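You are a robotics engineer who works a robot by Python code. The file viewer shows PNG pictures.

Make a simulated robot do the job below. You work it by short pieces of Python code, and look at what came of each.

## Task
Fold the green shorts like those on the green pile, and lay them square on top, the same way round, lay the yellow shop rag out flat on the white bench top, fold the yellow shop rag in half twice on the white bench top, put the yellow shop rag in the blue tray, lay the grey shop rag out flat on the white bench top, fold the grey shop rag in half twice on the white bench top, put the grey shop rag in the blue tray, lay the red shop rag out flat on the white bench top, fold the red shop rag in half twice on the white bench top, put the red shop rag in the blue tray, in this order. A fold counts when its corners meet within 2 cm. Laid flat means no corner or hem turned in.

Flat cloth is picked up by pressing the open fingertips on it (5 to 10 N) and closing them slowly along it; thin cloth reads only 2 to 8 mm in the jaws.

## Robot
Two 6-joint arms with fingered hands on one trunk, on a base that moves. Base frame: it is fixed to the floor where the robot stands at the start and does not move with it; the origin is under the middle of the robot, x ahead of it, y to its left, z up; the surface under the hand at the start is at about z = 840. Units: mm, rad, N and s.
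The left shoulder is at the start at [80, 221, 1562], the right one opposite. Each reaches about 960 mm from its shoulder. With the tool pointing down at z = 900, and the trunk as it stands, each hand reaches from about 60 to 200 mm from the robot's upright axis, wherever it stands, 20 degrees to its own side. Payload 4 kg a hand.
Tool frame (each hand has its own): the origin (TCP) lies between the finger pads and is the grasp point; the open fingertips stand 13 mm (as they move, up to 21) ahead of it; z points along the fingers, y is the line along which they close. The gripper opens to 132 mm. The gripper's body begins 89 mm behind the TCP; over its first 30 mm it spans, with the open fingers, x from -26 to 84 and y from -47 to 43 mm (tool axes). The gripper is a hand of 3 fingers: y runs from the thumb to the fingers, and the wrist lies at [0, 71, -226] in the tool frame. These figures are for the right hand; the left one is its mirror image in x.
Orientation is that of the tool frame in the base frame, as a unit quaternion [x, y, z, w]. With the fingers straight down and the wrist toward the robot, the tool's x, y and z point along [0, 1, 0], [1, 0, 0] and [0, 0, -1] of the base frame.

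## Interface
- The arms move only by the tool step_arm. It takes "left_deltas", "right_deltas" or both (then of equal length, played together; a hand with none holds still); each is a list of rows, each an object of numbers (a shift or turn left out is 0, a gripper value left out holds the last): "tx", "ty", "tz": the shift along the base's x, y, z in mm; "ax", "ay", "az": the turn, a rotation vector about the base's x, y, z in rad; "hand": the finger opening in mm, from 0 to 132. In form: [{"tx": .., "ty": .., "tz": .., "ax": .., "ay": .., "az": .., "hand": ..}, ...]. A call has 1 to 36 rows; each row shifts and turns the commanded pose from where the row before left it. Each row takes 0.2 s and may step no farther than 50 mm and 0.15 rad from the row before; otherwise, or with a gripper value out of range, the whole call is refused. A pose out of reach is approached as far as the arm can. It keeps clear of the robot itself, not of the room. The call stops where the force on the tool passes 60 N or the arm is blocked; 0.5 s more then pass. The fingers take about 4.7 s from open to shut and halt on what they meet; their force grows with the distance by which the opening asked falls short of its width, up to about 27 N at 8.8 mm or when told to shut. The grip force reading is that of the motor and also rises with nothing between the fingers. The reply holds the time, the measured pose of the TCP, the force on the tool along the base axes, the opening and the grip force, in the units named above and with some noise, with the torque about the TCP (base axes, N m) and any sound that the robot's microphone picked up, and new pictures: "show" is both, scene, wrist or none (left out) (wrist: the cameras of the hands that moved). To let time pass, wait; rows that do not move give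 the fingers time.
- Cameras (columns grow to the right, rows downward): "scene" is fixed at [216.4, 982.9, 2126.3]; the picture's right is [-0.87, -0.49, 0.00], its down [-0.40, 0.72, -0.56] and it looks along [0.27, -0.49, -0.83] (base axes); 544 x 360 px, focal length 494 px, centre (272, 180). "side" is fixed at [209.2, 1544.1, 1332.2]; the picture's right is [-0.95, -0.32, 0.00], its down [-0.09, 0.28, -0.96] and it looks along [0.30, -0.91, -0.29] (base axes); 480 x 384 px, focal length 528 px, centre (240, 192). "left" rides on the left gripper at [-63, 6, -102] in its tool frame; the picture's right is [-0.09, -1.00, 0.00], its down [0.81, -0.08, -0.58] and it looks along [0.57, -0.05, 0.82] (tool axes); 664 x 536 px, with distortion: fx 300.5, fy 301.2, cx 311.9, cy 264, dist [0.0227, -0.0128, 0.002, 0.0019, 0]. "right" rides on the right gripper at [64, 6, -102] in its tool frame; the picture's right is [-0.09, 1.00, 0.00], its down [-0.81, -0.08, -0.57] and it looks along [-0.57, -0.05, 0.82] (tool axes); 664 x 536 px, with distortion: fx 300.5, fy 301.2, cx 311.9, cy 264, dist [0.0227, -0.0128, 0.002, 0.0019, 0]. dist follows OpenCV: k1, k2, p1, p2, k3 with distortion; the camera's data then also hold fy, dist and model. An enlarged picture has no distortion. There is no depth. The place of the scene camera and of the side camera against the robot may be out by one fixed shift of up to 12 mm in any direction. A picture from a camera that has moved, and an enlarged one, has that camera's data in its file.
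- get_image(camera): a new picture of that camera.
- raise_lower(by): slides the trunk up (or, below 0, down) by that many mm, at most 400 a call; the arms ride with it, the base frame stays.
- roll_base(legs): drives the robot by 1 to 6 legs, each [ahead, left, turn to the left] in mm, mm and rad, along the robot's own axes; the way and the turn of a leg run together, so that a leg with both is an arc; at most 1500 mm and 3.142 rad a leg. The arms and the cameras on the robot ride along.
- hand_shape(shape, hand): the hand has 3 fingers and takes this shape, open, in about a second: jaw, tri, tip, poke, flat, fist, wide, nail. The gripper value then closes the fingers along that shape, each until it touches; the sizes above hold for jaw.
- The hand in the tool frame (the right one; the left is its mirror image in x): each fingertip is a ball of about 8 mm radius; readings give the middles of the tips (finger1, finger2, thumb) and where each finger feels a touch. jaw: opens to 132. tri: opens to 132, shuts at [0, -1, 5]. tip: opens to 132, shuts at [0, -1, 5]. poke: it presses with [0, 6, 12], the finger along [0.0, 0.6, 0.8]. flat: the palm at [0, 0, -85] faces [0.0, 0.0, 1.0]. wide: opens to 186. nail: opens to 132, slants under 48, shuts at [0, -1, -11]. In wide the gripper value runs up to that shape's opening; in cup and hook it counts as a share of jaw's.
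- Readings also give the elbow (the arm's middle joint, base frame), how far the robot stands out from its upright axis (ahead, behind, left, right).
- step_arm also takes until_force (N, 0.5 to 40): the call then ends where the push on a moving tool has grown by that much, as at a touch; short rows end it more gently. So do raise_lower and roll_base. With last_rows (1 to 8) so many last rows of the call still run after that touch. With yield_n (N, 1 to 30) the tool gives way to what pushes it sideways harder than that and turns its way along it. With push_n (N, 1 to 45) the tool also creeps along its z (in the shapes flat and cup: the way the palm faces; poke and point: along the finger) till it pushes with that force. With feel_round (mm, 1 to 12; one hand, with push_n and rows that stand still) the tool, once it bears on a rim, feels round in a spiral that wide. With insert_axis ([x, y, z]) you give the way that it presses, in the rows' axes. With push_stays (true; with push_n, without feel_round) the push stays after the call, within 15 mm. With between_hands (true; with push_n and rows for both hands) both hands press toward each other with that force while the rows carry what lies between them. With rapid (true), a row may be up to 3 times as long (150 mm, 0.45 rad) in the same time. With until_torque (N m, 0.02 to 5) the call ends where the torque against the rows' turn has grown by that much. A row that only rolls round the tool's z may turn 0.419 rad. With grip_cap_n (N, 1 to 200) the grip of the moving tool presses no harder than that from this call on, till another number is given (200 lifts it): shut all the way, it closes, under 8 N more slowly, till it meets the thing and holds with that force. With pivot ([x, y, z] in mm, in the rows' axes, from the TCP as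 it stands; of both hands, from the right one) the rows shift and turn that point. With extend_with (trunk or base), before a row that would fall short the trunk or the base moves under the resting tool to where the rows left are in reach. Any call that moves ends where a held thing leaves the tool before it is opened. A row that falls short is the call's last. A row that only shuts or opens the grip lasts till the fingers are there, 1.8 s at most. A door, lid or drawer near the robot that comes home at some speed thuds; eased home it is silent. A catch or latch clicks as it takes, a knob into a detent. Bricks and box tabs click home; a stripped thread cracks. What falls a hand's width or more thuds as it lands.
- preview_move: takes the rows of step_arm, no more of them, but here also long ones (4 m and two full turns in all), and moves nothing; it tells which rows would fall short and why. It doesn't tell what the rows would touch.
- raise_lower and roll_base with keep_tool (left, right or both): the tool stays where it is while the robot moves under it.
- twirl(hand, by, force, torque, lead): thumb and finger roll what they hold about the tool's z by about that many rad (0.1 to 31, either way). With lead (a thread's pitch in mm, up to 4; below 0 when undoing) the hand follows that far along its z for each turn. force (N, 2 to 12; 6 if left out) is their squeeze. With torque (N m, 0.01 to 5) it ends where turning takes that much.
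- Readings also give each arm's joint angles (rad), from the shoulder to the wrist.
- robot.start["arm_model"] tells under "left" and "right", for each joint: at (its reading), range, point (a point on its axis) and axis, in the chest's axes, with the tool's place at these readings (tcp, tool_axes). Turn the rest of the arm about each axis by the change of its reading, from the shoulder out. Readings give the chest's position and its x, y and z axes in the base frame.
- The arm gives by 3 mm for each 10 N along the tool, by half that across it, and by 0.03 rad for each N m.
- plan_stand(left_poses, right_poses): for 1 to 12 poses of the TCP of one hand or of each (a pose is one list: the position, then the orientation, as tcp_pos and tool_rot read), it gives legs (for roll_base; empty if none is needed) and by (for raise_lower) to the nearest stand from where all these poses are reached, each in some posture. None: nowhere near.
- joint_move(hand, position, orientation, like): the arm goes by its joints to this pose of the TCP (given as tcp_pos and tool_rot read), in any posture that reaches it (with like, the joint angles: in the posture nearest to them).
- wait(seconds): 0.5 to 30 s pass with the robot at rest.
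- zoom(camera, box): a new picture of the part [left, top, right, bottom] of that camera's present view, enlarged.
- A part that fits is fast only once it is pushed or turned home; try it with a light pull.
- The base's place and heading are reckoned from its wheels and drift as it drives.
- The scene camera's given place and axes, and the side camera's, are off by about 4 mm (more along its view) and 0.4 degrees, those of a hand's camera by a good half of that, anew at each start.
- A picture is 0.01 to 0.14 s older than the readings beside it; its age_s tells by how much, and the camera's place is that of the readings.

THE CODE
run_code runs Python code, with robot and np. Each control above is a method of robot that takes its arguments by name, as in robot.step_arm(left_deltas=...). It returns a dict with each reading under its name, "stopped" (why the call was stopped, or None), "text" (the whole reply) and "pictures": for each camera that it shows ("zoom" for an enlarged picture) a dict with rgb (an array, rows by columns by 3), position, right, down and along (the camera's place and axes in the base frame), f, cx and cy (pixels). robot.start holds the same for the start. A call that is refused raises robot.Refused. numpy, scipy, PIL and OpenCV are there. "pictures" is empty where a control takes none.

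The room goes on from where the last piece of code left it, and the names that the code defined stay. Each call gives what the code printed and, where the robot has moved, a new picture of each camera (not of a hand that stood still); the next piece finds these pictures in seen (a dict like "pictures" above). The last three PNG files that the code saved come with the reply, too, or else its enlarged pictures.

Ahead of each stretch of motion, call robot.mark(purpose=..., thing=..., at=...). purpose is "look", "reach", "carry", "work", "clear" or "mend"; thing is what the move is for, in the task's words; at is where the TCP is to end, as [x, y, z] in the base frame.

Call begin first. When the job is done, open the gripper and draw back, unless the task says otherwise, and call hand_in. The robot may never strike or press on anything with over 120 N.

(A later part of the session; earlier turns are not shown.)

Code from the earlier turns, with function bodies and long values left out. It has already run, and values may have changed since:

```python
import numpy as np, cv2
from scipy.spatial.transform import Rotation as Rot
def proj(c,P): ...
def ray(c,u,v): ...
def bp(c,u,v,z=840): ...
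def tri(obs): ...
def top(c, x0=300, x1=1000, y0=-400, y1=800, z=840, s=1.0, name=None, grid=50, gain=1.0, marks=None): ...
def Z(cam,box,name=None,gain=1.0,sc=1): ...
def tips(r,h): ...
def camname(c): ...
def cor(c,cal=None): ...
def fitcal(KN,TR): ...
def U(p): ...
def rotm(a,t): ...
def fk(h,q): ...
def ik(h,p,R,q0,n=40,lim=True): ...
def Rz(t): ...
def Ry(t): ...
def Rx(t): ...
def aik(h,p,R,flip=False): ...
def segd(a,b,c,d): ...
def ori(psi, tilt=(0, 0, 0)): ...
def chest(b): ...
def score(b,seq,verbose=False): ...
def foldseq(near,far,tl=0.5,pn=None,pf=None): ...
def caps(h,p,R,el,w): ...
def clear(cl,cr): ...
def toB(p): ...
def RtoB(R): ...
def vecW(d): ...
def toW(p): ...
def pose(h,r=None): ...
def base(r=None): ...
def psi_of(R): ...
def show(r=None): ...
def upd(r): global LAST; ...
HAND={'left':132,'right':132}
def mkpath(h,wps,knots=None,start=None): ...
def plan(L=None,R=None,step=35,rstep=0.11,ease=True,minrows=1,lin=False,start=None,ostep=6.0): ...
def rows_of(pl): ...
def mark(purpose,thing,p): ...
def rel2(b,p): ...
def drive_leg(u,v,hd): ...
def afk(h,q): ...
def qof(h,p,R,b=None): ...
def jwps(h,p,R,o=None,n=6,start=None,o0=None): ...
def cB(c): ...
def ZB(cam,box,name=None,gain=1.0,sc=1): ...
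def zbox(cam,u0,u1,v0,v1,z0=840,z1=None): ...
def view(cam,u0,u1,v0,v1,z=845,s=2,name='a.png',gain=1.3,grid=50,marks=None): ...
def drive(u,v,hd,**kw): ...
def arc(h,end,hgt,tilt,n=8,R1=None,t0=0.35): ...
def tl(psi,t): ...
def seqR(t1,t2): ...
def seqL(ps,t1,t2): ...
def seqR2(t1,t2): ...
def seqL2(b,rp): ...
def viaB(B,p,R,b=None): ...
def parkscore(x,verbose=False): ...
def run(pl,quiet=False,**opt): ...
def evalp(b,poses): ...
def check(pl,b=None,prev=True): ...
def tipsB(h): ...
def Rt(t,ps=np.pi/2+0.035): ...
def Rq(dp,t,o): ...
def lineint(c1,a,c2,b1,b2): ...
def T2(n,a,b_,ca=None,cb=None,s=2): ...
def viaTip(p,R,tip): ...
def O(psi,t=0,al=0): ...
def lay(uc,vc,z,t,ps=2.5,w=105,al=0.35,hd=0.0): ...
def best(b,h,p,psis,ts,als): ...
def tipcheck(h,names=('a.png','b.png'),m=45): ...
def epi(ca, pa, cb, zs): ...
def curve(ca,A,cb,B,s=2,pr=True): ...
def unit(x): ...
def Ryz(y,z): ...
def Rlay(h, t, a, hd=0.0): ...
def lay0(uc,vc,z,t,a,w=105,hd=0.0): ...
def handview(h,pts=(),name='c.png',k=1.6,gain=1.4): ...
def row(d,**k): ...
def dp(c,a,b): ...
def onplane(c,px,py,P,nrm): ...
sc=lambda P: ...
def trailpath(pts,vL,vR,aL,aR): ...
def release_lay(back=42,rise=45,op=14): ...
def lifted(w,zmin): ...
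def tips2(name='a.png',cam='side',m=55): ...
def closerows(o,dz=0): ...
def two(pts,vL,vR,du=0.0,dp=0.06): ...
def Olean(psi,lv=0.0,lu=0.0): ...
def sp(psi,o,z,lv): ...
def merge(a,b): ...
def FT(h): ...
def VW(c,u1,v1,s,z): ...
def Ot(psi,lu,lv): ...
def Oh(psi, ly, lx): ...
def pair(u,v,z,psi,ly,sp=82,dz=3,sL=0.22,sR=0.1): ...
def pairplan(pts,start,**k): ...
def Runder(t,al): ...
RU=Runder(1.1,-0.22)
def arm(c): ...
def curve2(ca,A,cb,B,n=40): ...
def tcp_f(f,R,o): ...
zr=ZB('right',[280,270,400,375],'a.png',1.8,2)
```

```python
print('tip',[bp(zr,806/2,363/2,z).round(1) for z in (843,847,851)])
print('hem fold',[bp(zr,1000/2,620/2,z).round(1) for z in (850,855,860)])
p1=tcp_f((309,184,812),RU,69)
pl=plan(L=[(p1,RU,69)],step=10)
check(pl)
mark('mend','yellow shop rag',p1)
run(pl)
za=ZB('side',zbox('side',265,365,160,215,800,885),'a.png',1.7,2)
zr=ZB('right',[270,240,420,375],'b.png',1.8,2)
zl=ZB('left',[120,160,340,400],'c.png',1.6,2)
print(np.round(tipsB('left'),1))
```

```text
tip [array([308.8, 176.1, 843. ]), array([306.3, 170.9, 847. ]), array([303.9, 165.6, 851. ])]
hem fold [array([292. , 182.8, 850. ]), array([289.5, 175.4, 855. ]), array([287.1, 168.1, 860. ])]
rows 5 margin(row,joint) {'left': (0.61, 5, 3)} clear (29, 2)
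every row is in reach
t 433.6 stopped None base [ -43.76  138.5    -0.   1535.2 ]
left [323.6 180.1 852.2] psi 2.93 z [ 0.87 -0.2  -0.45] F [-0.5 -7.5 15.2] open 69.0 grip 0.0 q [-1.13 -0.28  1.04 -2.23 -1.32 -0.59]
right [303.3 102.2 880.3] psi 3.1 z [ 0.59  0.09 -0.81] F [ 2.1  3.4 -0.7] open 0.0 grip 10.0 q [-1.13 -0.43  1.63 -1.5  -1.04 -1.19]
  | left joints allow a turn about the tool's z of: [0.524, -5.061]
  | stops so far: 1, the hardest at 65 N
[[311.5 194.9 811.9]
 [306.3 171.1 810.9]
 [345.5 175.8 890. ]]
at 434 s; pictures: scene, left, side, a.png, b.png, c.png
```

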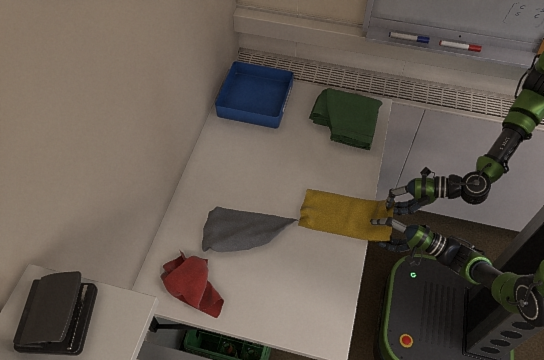

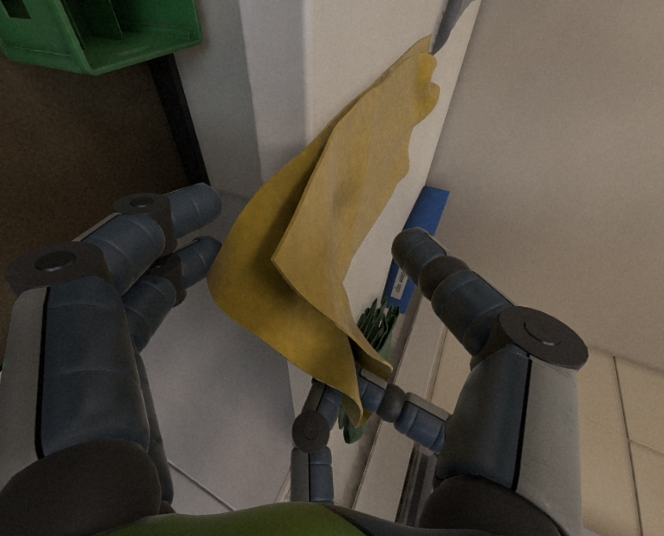

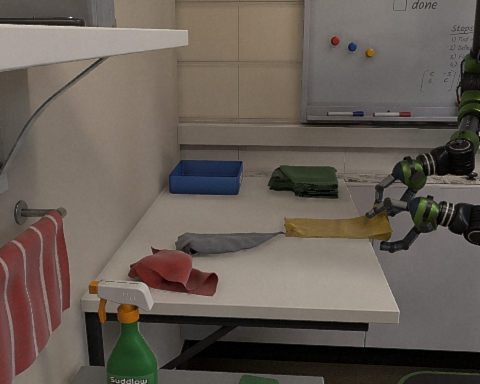

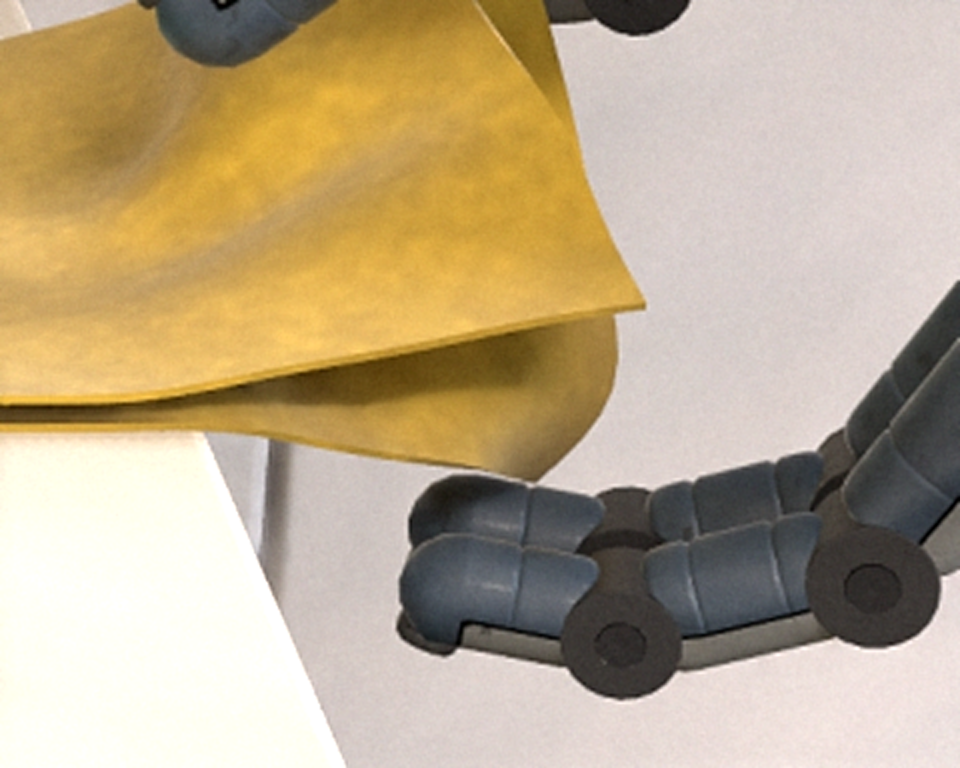

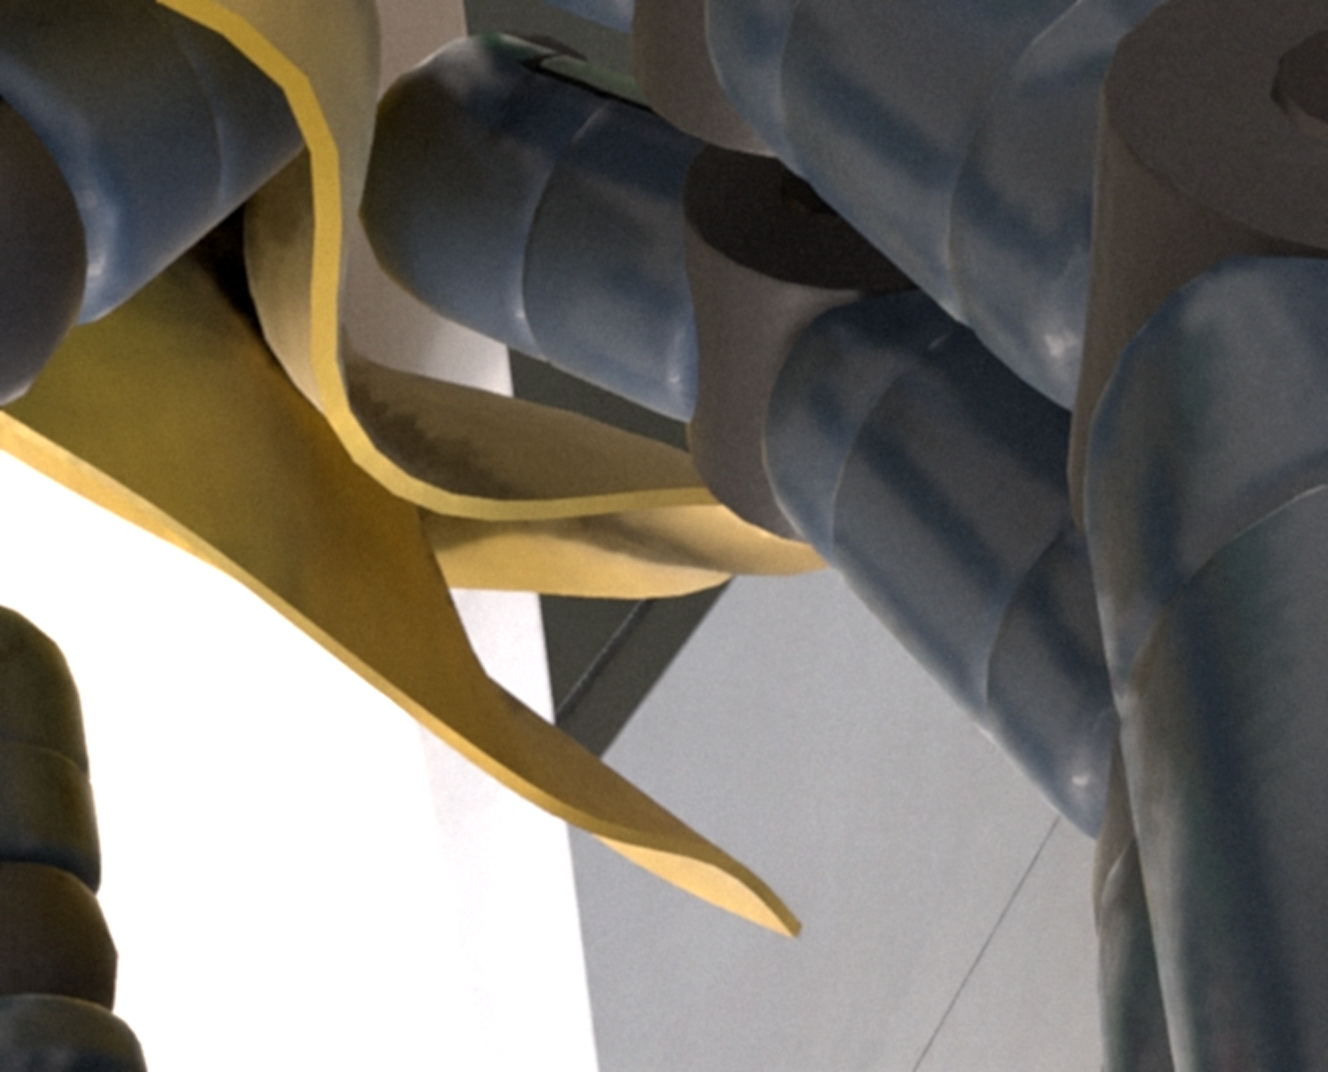

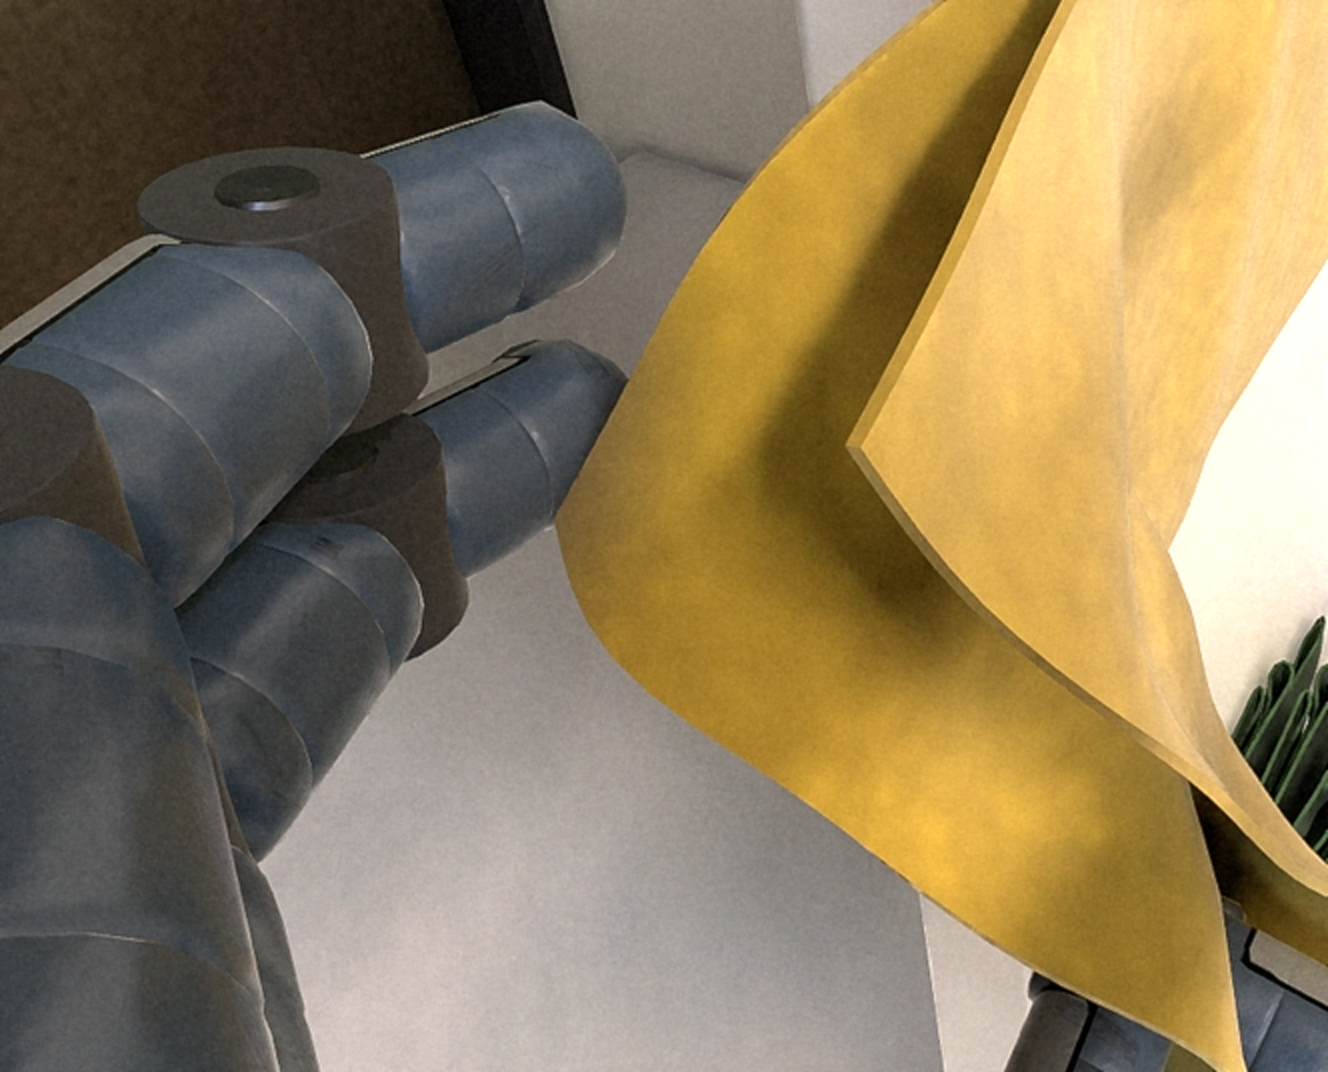

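```python
A_=arm(za)
T2('Th',(645,305),(853,445),A_,zl)
T2('low',(535,482),(556,515),A_,zl)
T2('hemkink',(497,470),(700,255),A_,zl)
T2('hem2',(615,340),(680,720),A_,zl)
zs=ZB('side',zbox('side',285,330,165,200,808,850),'a.png',2.2,2)
zb=ZB('scene',zbox('scene',265,365,130,225,800,865),'b.png',1.6,2)
for t in tipsB('left'): print(proj(A_,t)*2,proj(zl,t)*2)
```

```text
Th [291.  205.1 858.3] [1.9, 1.9]
low [296.2 174.4 820.4] [1.5, 1.5]
hemkink [307.5 199.4 832.5] [1.0, 1.0]
hem2 [286.3 169.3 839.9] [1.3, 1.3]
[450.60661837 601.36003325] [553.69468816 207.01875283]
[456.30671325 542.46666705] [574.02195412 437.48939263]
[220.17209996  13.24304574] [1511.23560455  407.57378792]
at 434 s; pictures: a.png, b.png
```

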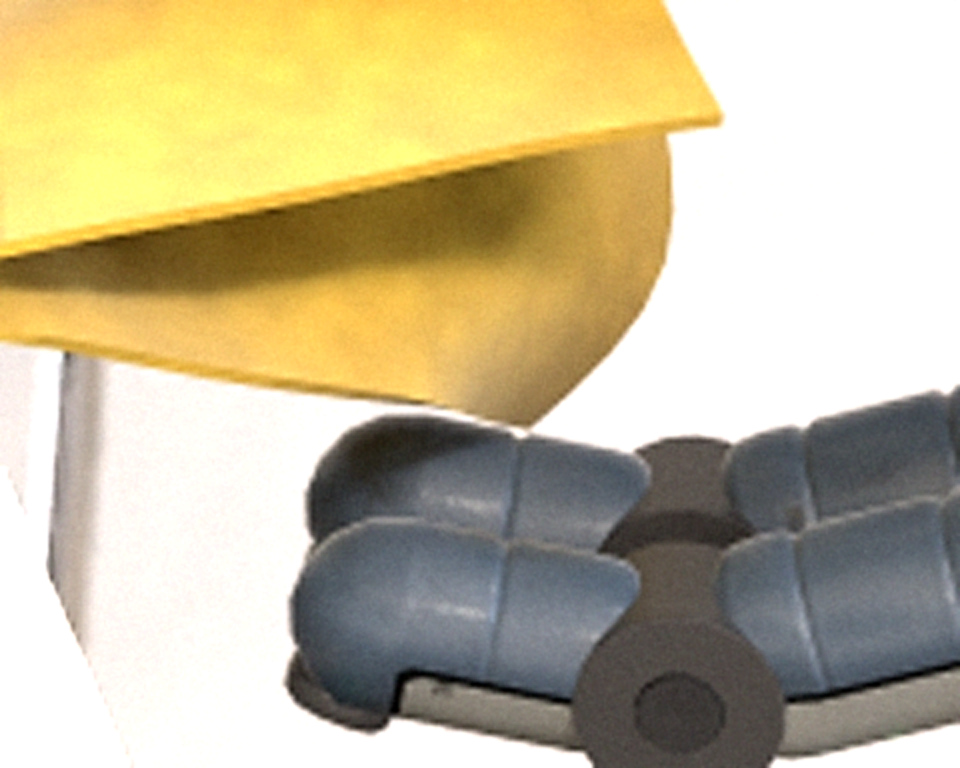

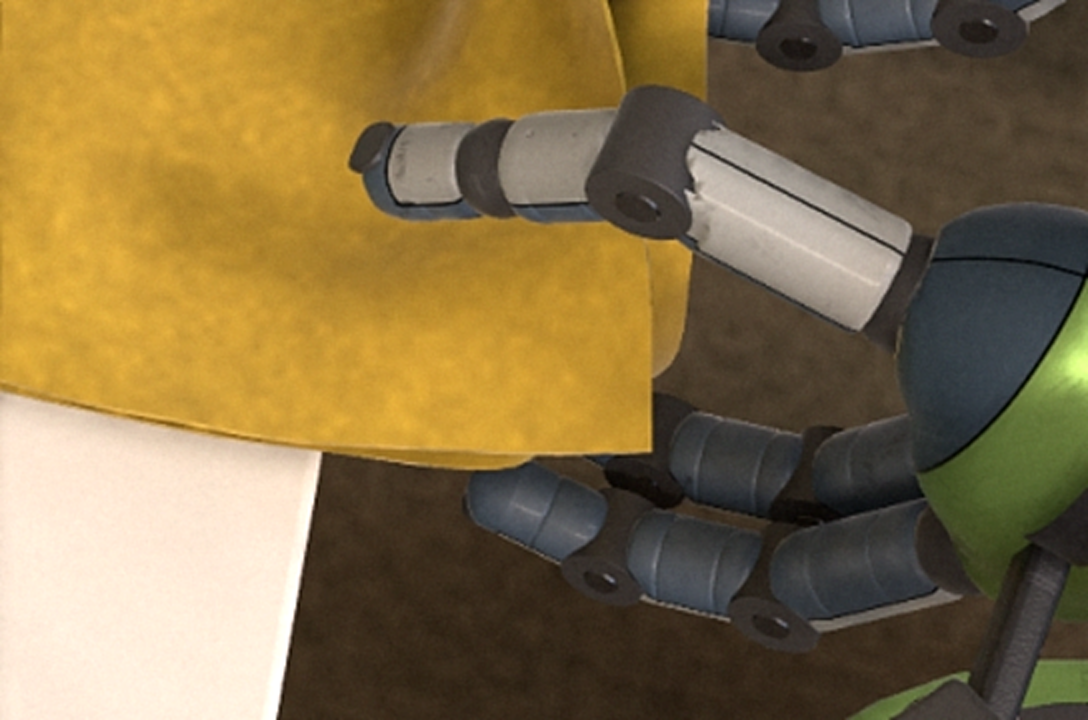

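```python
for al in (-0.22,-0.35,-0.5):
    R2=Runder(1.1,al)
    W=[(tcp_f((309,184,801),RU,66),RU,66),(tcp_f((309,156,801),R2,60),R2,60),(tcp_f((309,157,816),R2,54),R2,54),(tcp_f((308,172,826),R2,48),R2,48),(tcp_f((309,186,838),RU,42),RU,42)]
    pl=plan(L=W,step=8,rstep=0.06)
    check(pl,prev=False)
```

```text
rows 13 margin(row,joint) {'left': (0.41, 6, 4)} clear (8, 8)
rows 14 margin(row,joint) {'left': (0.44, 10, 3)} clear (10, 8)
rows 17 margin(row,joint) {'left': (0.03, 11, 3)} clear (9, 9)
at 434 s; pictures: none, as the robot has not moved
```

```python
R2=Runder(1.1,-0.3)
W=[(tcp_f((309,183,801),RU,66),RU,66),(tcp_f((310,157,800),R2,60),R2,60)]
pl=plan(L=W,step=9,rstep=0.06)
if check(pl):
    run(pl)
za=ZB('side',zbox('side',265,365,160,215,795,880),'a.png',1.7,2)
zl=ZB('left',[120,110,340,350],'c.png',1.6,2)
print(np.round(tipsB('left'),1))
```

```text
rows 7 margin(row,joint) {'left': (0.44, 7, 3)} clear (15, 7)
every row is in reach
t 435.5 stopped None base [ -43.78  138.4    -0.   1535.2 ]
left [322.4 153.4 836.3] psi 2.84 z [ 0.85 -0.26 -0.46] F [-0.2 -7.5 14.3] open 59.6 grip 0.1 q [-1.14 -0.21  0.92 -2.29 -1.31 -0.53]
right [303.3 102.1 880.3] psi 3.1 z [ 0.59  0.09 -0.81] F [ 2.6  3.4 -0.6] open 0.0 grip 10.1 q [-1.13 -0.43  1.63 -1.5  -1.04 -1.19]
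  | left joints allow a turn about the tool's z of: [0.524, -1.745]
  | stops so far: 1, the hardest at 65 N
[[313.7 168.5 799.7]
 [307.4 145.1 800.1]
 [342.7 147.  869.5]]
at 435 s; pictures: scene, left, side, a.png, c.png
```

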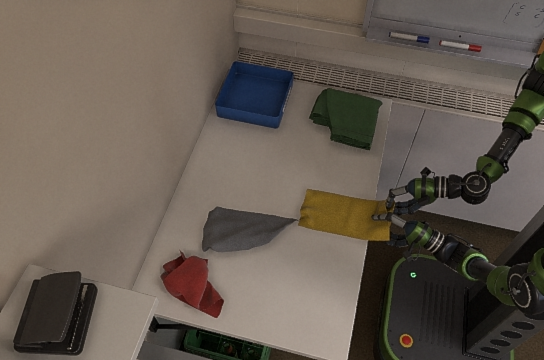

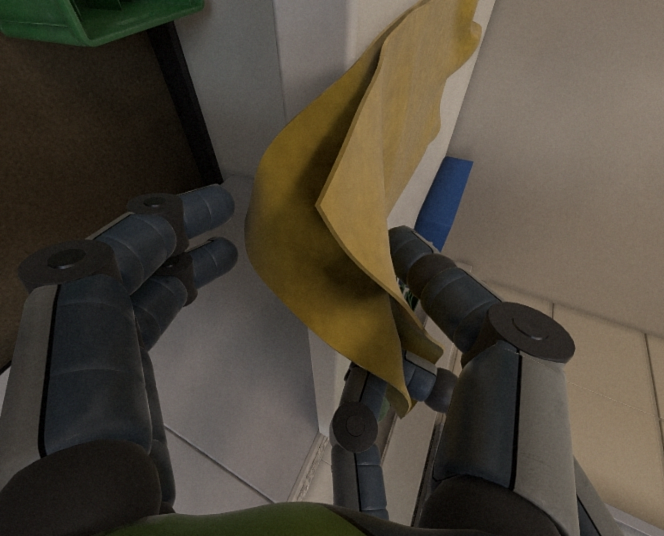

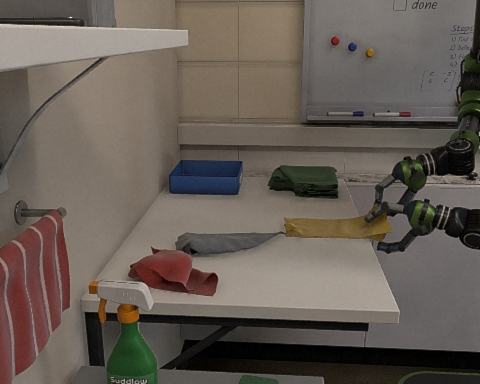

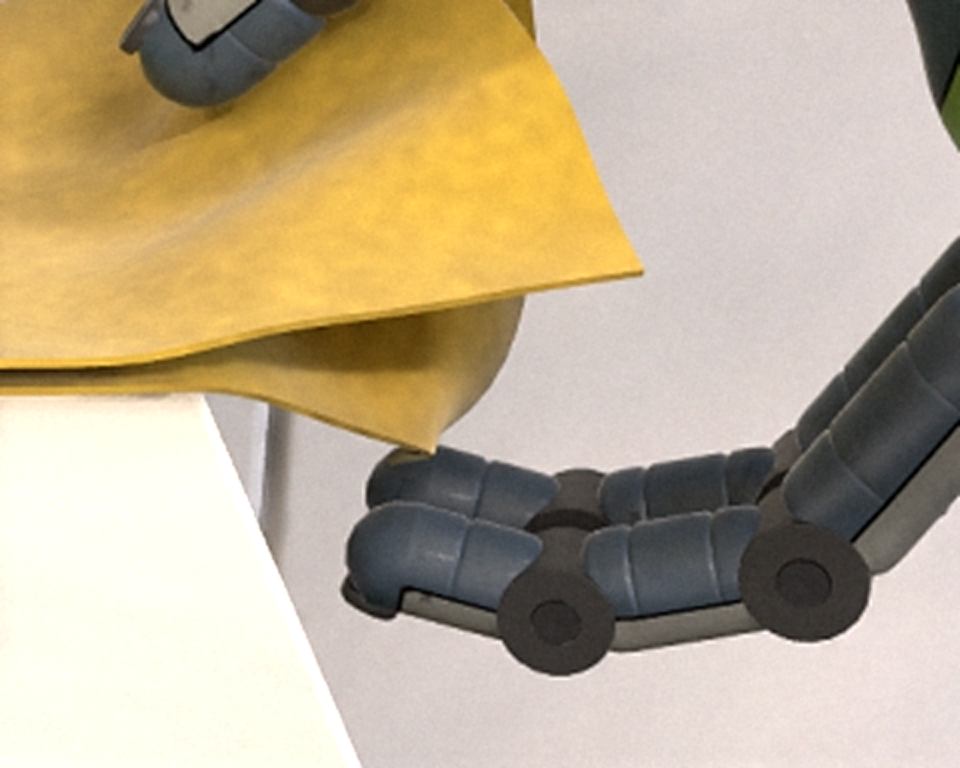

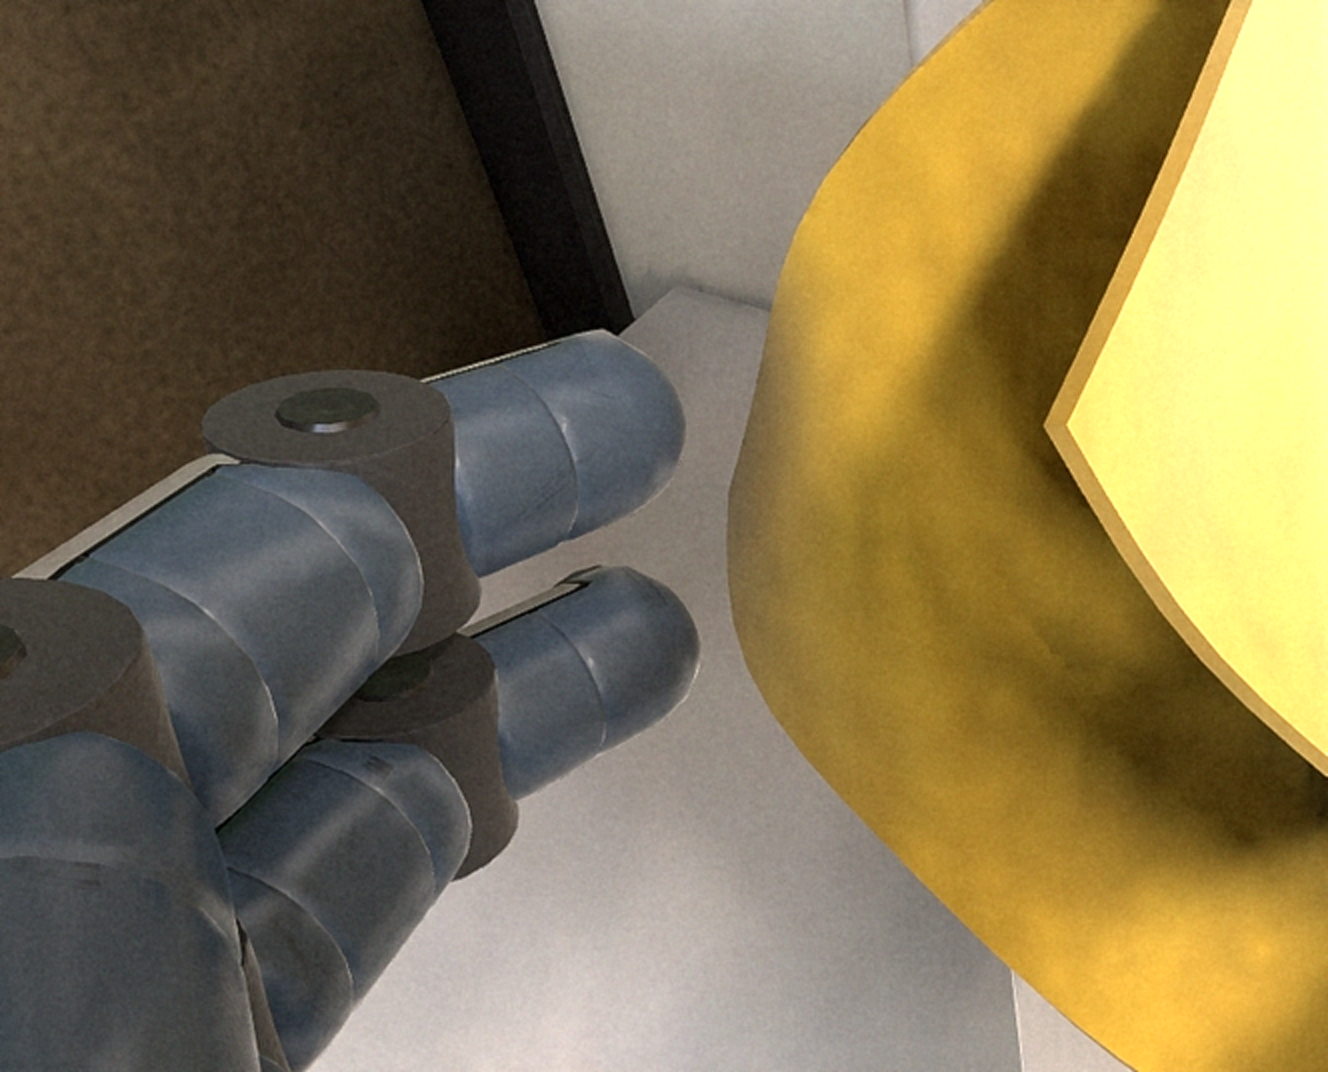

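```python
A_=arm(za)
T2('Th',(643,272),(1052,427),A_,zl)
T2('kink',(435,452),(800,235),A_,zl)
T2('hem2',(500,365),(770,710),A_,zl)
zr=ZB('right',[280,200,440,370],'b.png',1.8,2)
for t in tipsB('left'): print(proj(A_,t)*2,proj(zl,t)*2,proj(zr,t)*2)
```

```text
Th [291.1 203.9 857.4] [1.8, 1.8]
kink [313.9 193.  826.5] [1.4, 1.4]
hem2 [299.1 159.9 826.5] [1.4, 1.4]
[392.83774436 571.13917628] [606.72142226 430.23317735] [776.42821681 352.9027666 ]
[407.8631204  505.26465481] [638.13672965 659.97211212] [834.31377737 196.14440444]
[195.48915422  45.75055153] [1456.08250393  627.80681292] [147.73713067 509.67059784]
at 435 s; pictures: b.png
```

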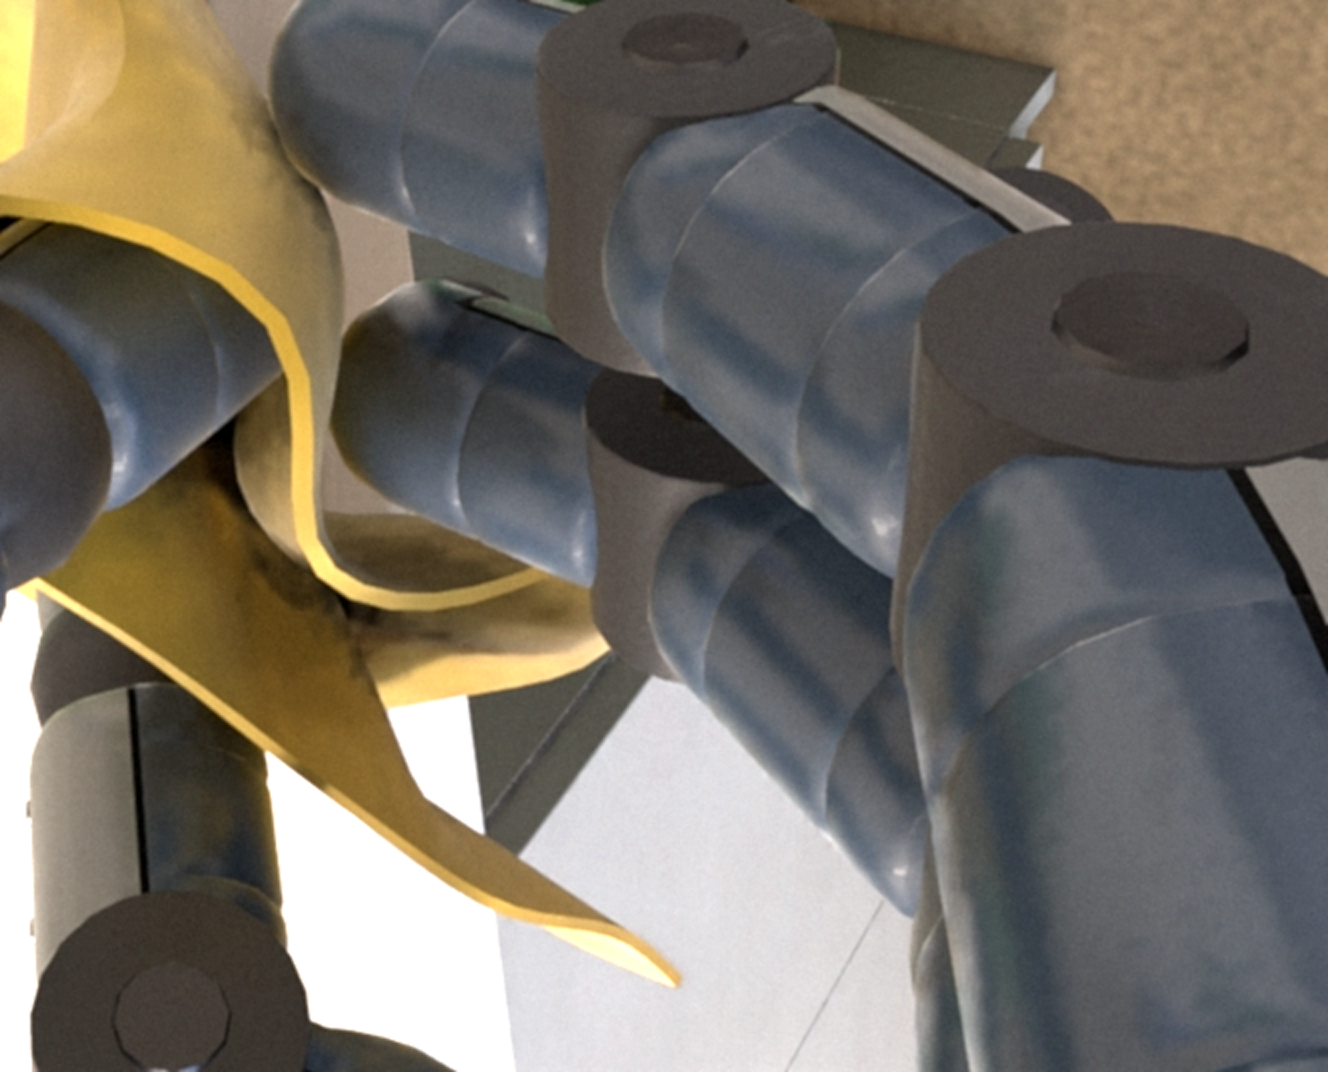

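```python
print([bp(zl,730/2,495/2,z).round(1) for z in (814,818,822,826)])
def Rroll(t,al,ro):
    R=Runder(t,al);ax=np.array([np.cos(al),np.sin(al),0]);return Rot.from_rotvec(ax*ro).as_matrix()@R
import builtins
Rot=globals().get('Rot') or __import__('scipy.spatial.transform',fromlist=['Rotation']).Rotation
for ro in (0,-0.2,-0.35):
    R3=Rroll(1.1,-0.3,ro)
    p=tcp_f((314,140,826),R3,60)
    o,cl=evalp(base(),{'left':(p,R3),'right':pose('right')})
    print(ro,p.round(1),[ (p+R3@np.array(t)).round(1) for t in([-12,38.5,5],[12,38.5,5],[0,-39,4])],o['left'][1],cl)
```

```text
[array([311.8, 168. , 814. ]), array([307.9, 172.7, 818. ]), array([304.1, 177.3, 822. ]), array([300.2, 181.9, 826. ])]
0 [326.4 136.2 862.6] [array([317.5, 151.5, 826. ]), array([310.5, 128.5, 826. ]), array([346.7, 129.9, 895.5])] 0.5810991960441907 -11.405887563109772
-0.2 [328.6 143.1 861.9] [array([317.5, 151.2, 823.6]), array([310.5, 128.8, 828.4]), array([350.8, 143.1, 894.1])] 0.5648445413492293 -2.0882187616670294
-0.35 [330.1 148.1 860.4] [array([317.3, 150.8, 821.9]), array([310.7, 129.2, 830.1]), array([353.8, 152.6, 891.3])] 0.5493048480254625 4.806152107557345
at 435 s; pictures: none, as the robot has not moved
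```

```python
def wf(f,R,o): return (tcp_f(f,R,o),R,o)
W=[wf((314,142,808),Rroll(1.1,-0.3,-0.3),60),wf((315,141,826),Rroll(1.1,-0.3,-0.33),60),wf((311,158,827),Rroll(1.1,-0.28,-0.25),56),wf((307,176,831),Rroll(1.1,-0.25,-0.1),50),wf((307,187,839),RU,44)]
pl=plan(L=W,step=8,rstep=0.08)
mark('mend','yellow shop rag',W[-1][0])
if check(pl):
    run(pl)
za=ZB('side',zbox('side',265,365,160,215,815,890),'a.png',1.7,2)
zr=ZB('right',[280,260,420,390],'b.png',1.8,2)
zl=ZB('left',[120,140,340,380],'c.png',1.6,2)
print(np.round(tipsB('left'),1))
```

```text
rows 14 margin(row,joint) {'left': (0.44, 0, 3)} clear (5, 7)
every row is in reach
t 438.8 stopped None base [ -43.76  138.5    -0.   1535.2 ]
left [316.4 185.  869.2] psi 2.92 z [ 0.87 -0.2  -0.45] F [-0.5 -7.7 13.9] open 43.9 grip 0.0 q [-1.16 -0.34  1.16 -2.19 -1.3  -0.66]
right [303.3 102.2 880.3] psi 3.1 z [ 0.59  0.09 -0.81] F [ 2.6  3.7 -0.7] open 0.0 grip 10.1 q [-1.13 -0.43  1.63 -1.5  -1.04 -1.19]
  | left joints allow a turn about the tool's z of: [0.698, -1.745]
  | stops so far: 1, the hardest at 65 N
[[310.8 198.5 841.2]
 [305.  175.8 840.7]
 [332.7 181.7 894.9]]
at 439 s; pictures: scene, left, side, a.png, b.png, c.png
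```

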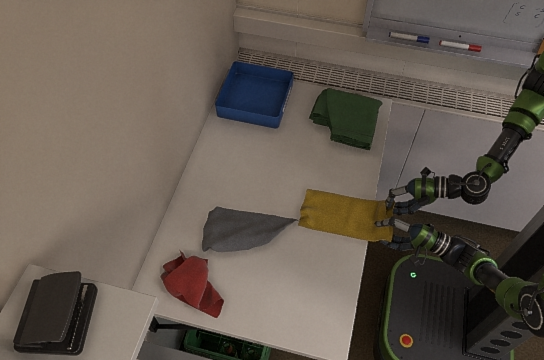

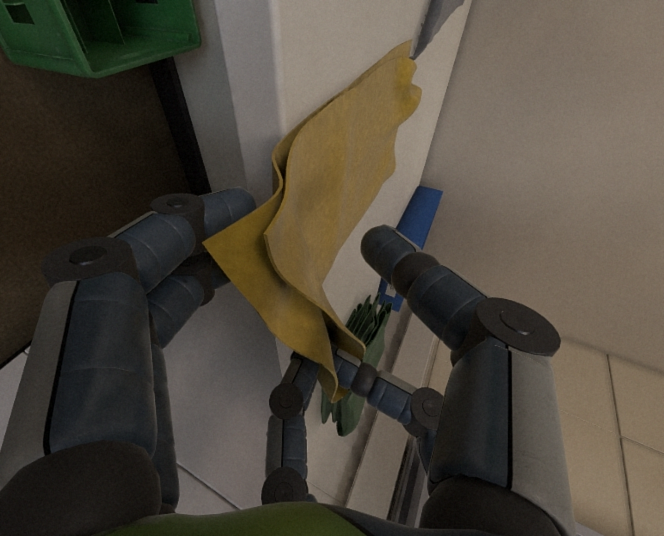

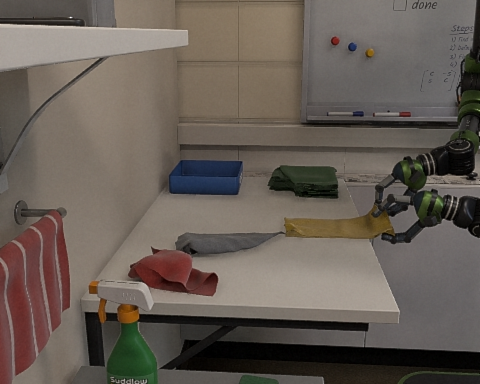

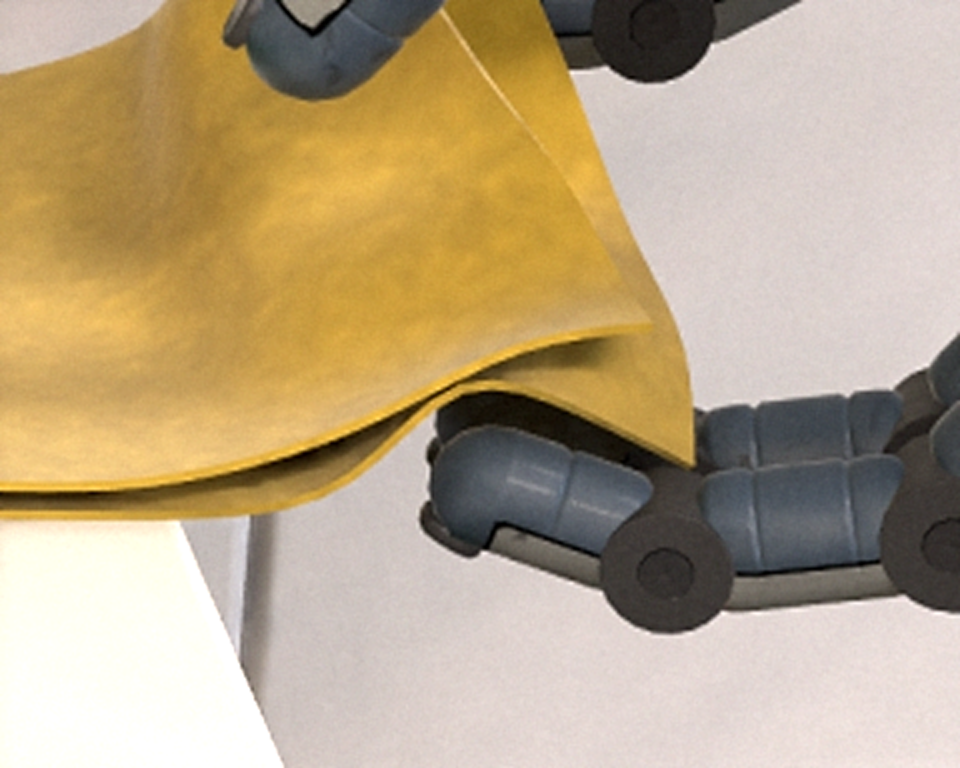

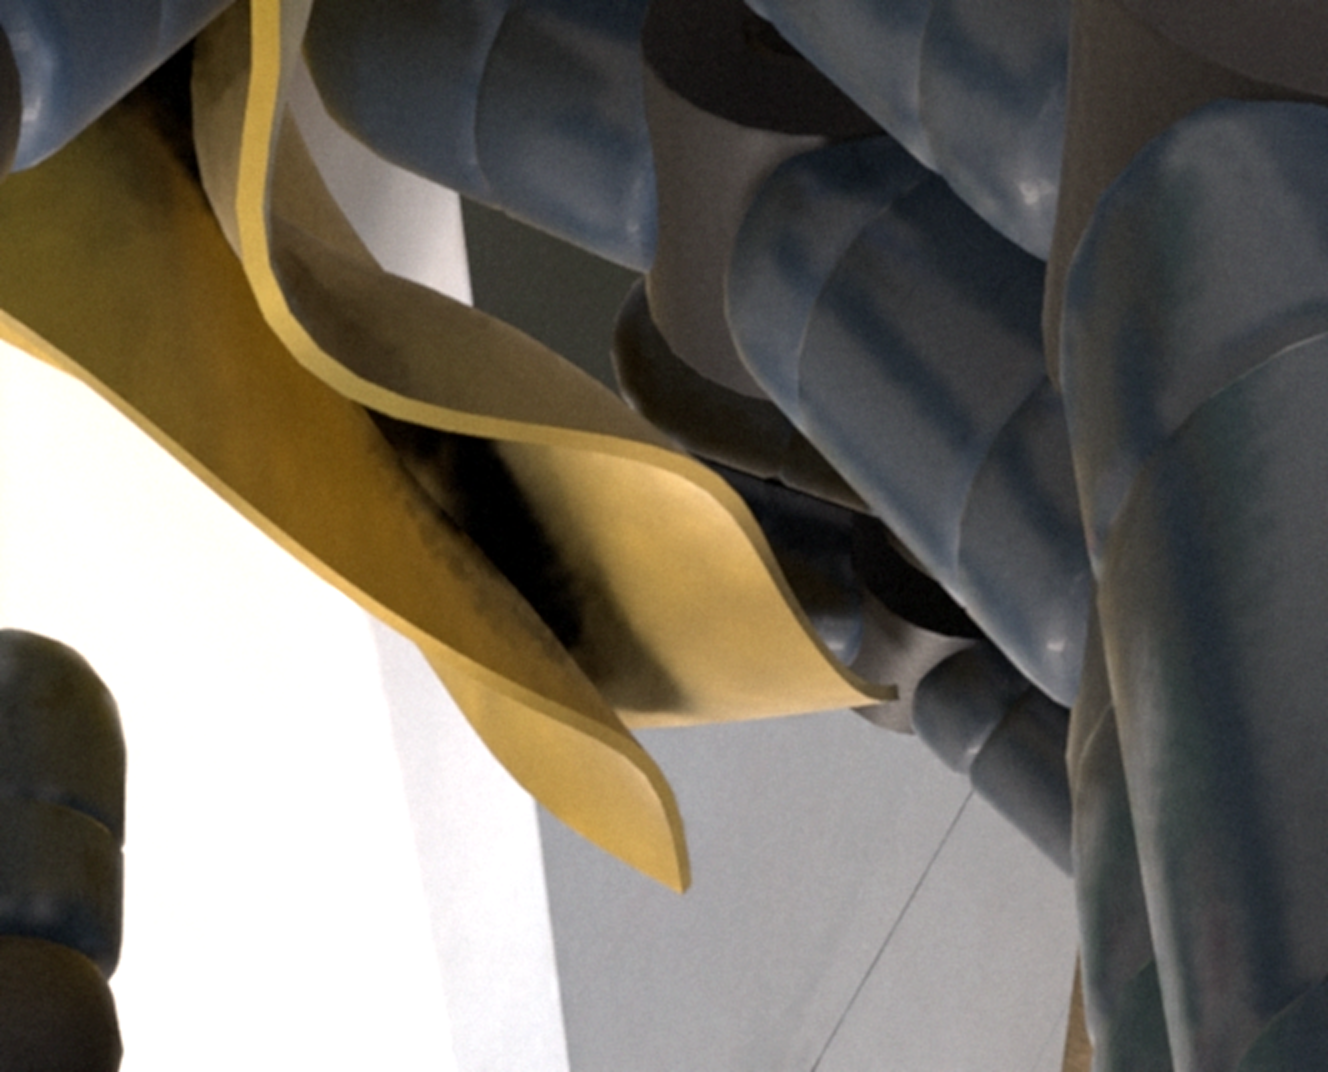

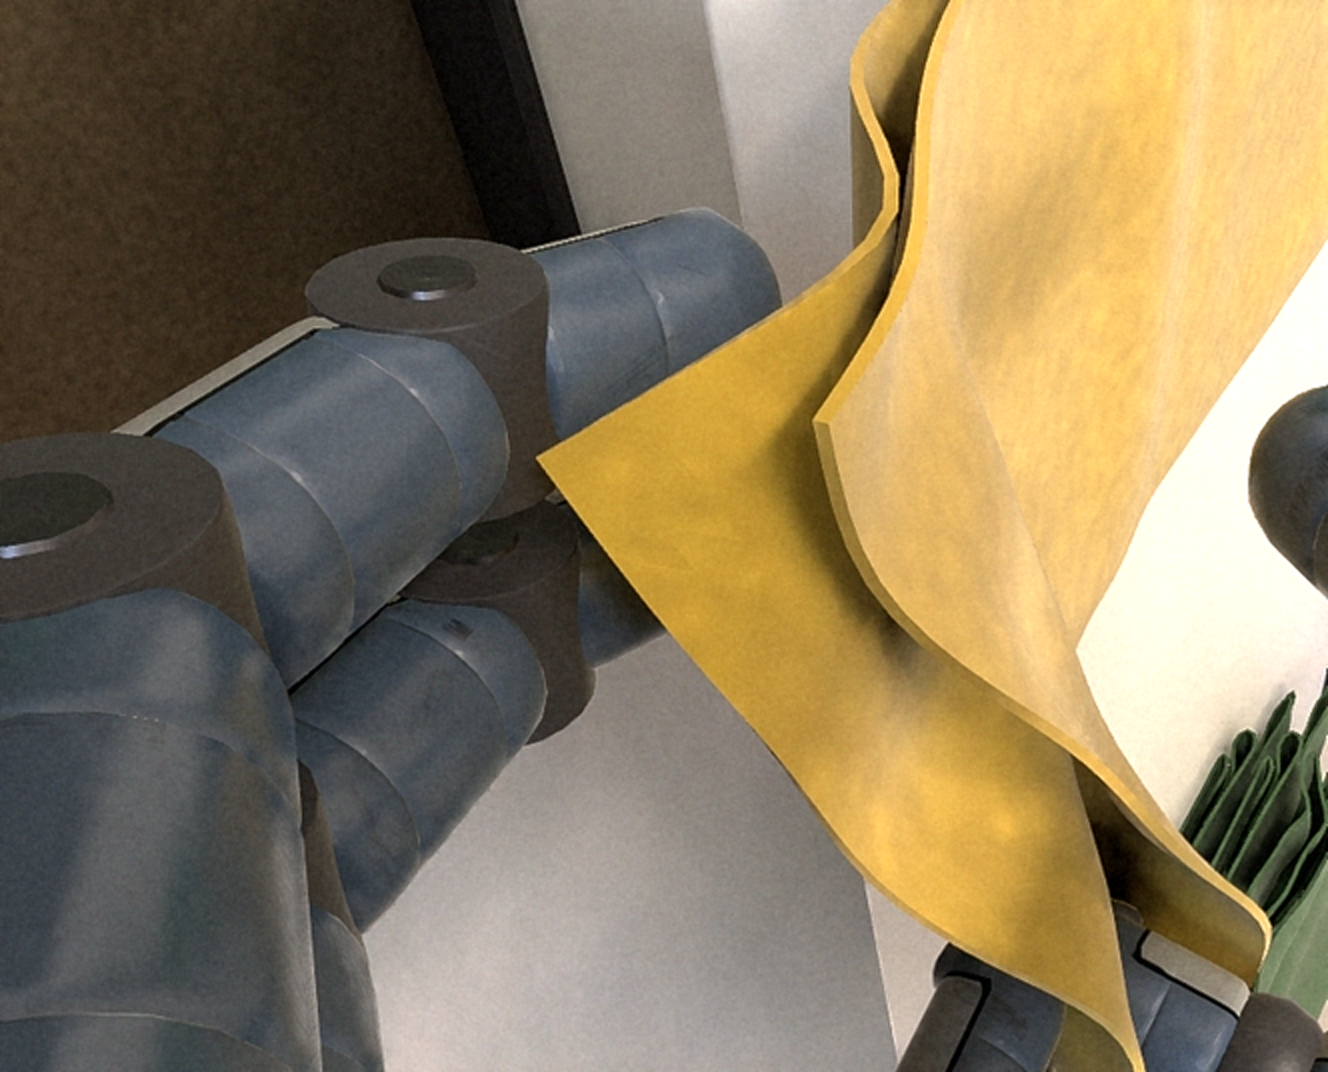

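```python
A_=arm(za)
T2('Th',(652,327),(820,420),A_,zl)
T2('T',(694,467),(539,459),A_,zl)
T2('T',(896,692),(539,459),zr,zl)
T2('Th',(686,888),(820,420),zr,zl)
p,R=pose('left')
y=R[:,1]
d=y*2.2
rows=[row(d,hand=0) for i in range(8)]+[row([0,0,0],hand=0)]*2
mark('work','yellow shop rag',p+8*d)
r=upd(robot.step_arm(left_deltas=rows,grip_cap_n=10));HAND['left']=0.0
show()
za=ZB('side',zbox('side',265,365,160,215,815,890),'a.png',1.7,2)
zb=ZB('scene',zbox('scene',265,365,80,225,825,885),'b.png',1.6,2)
zl=ZB('left',[160,160,380,400],'c.png',1.6,2)
print(np.round(tipsB('left'),1))
```

```text
Th [293.3 208.2 866.4] [1.6, 1.6]
T [285.4 203.5 846.9] [1.2, 1.2]
T [288.9 201.  843.9] [2.1, 2.1]
Th [296.7 206.3 864.3] [1.9, 1.9]
t 441.5 stopped None base [ -43.86  138.52   -0.   1535.2 ]
left [308.4 187.1 853.2] psi 2.92 z [ 0.87 -0.2  -0.45] F [ 0.2 -6.3 14. ] open 0.0 grip 7.4 q [-1.21 -0.31  1.07 -2.16 -1.37 -0.63]
right [303.3 102.2 880.3] psi 3.1 z [ 0.59  0.09 -0.81] F [ 2.3  3.4 -0.9] open 0.0 grip 10.2 q [-1.13 -0.43  1.63 -1.5  -1.04 -1.19]
  | left joints allow a turn about the tool's z of: [0.698, -5.061]
  | stops so far: 1, the hardest at 65 N
[[315.3 197.8 845.1]
 [309.9 174.5 846.7]
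 [318.  184.9 860.1]]
at 442 s; pictures: scene, left, side, a.png, b.png, c.png
```

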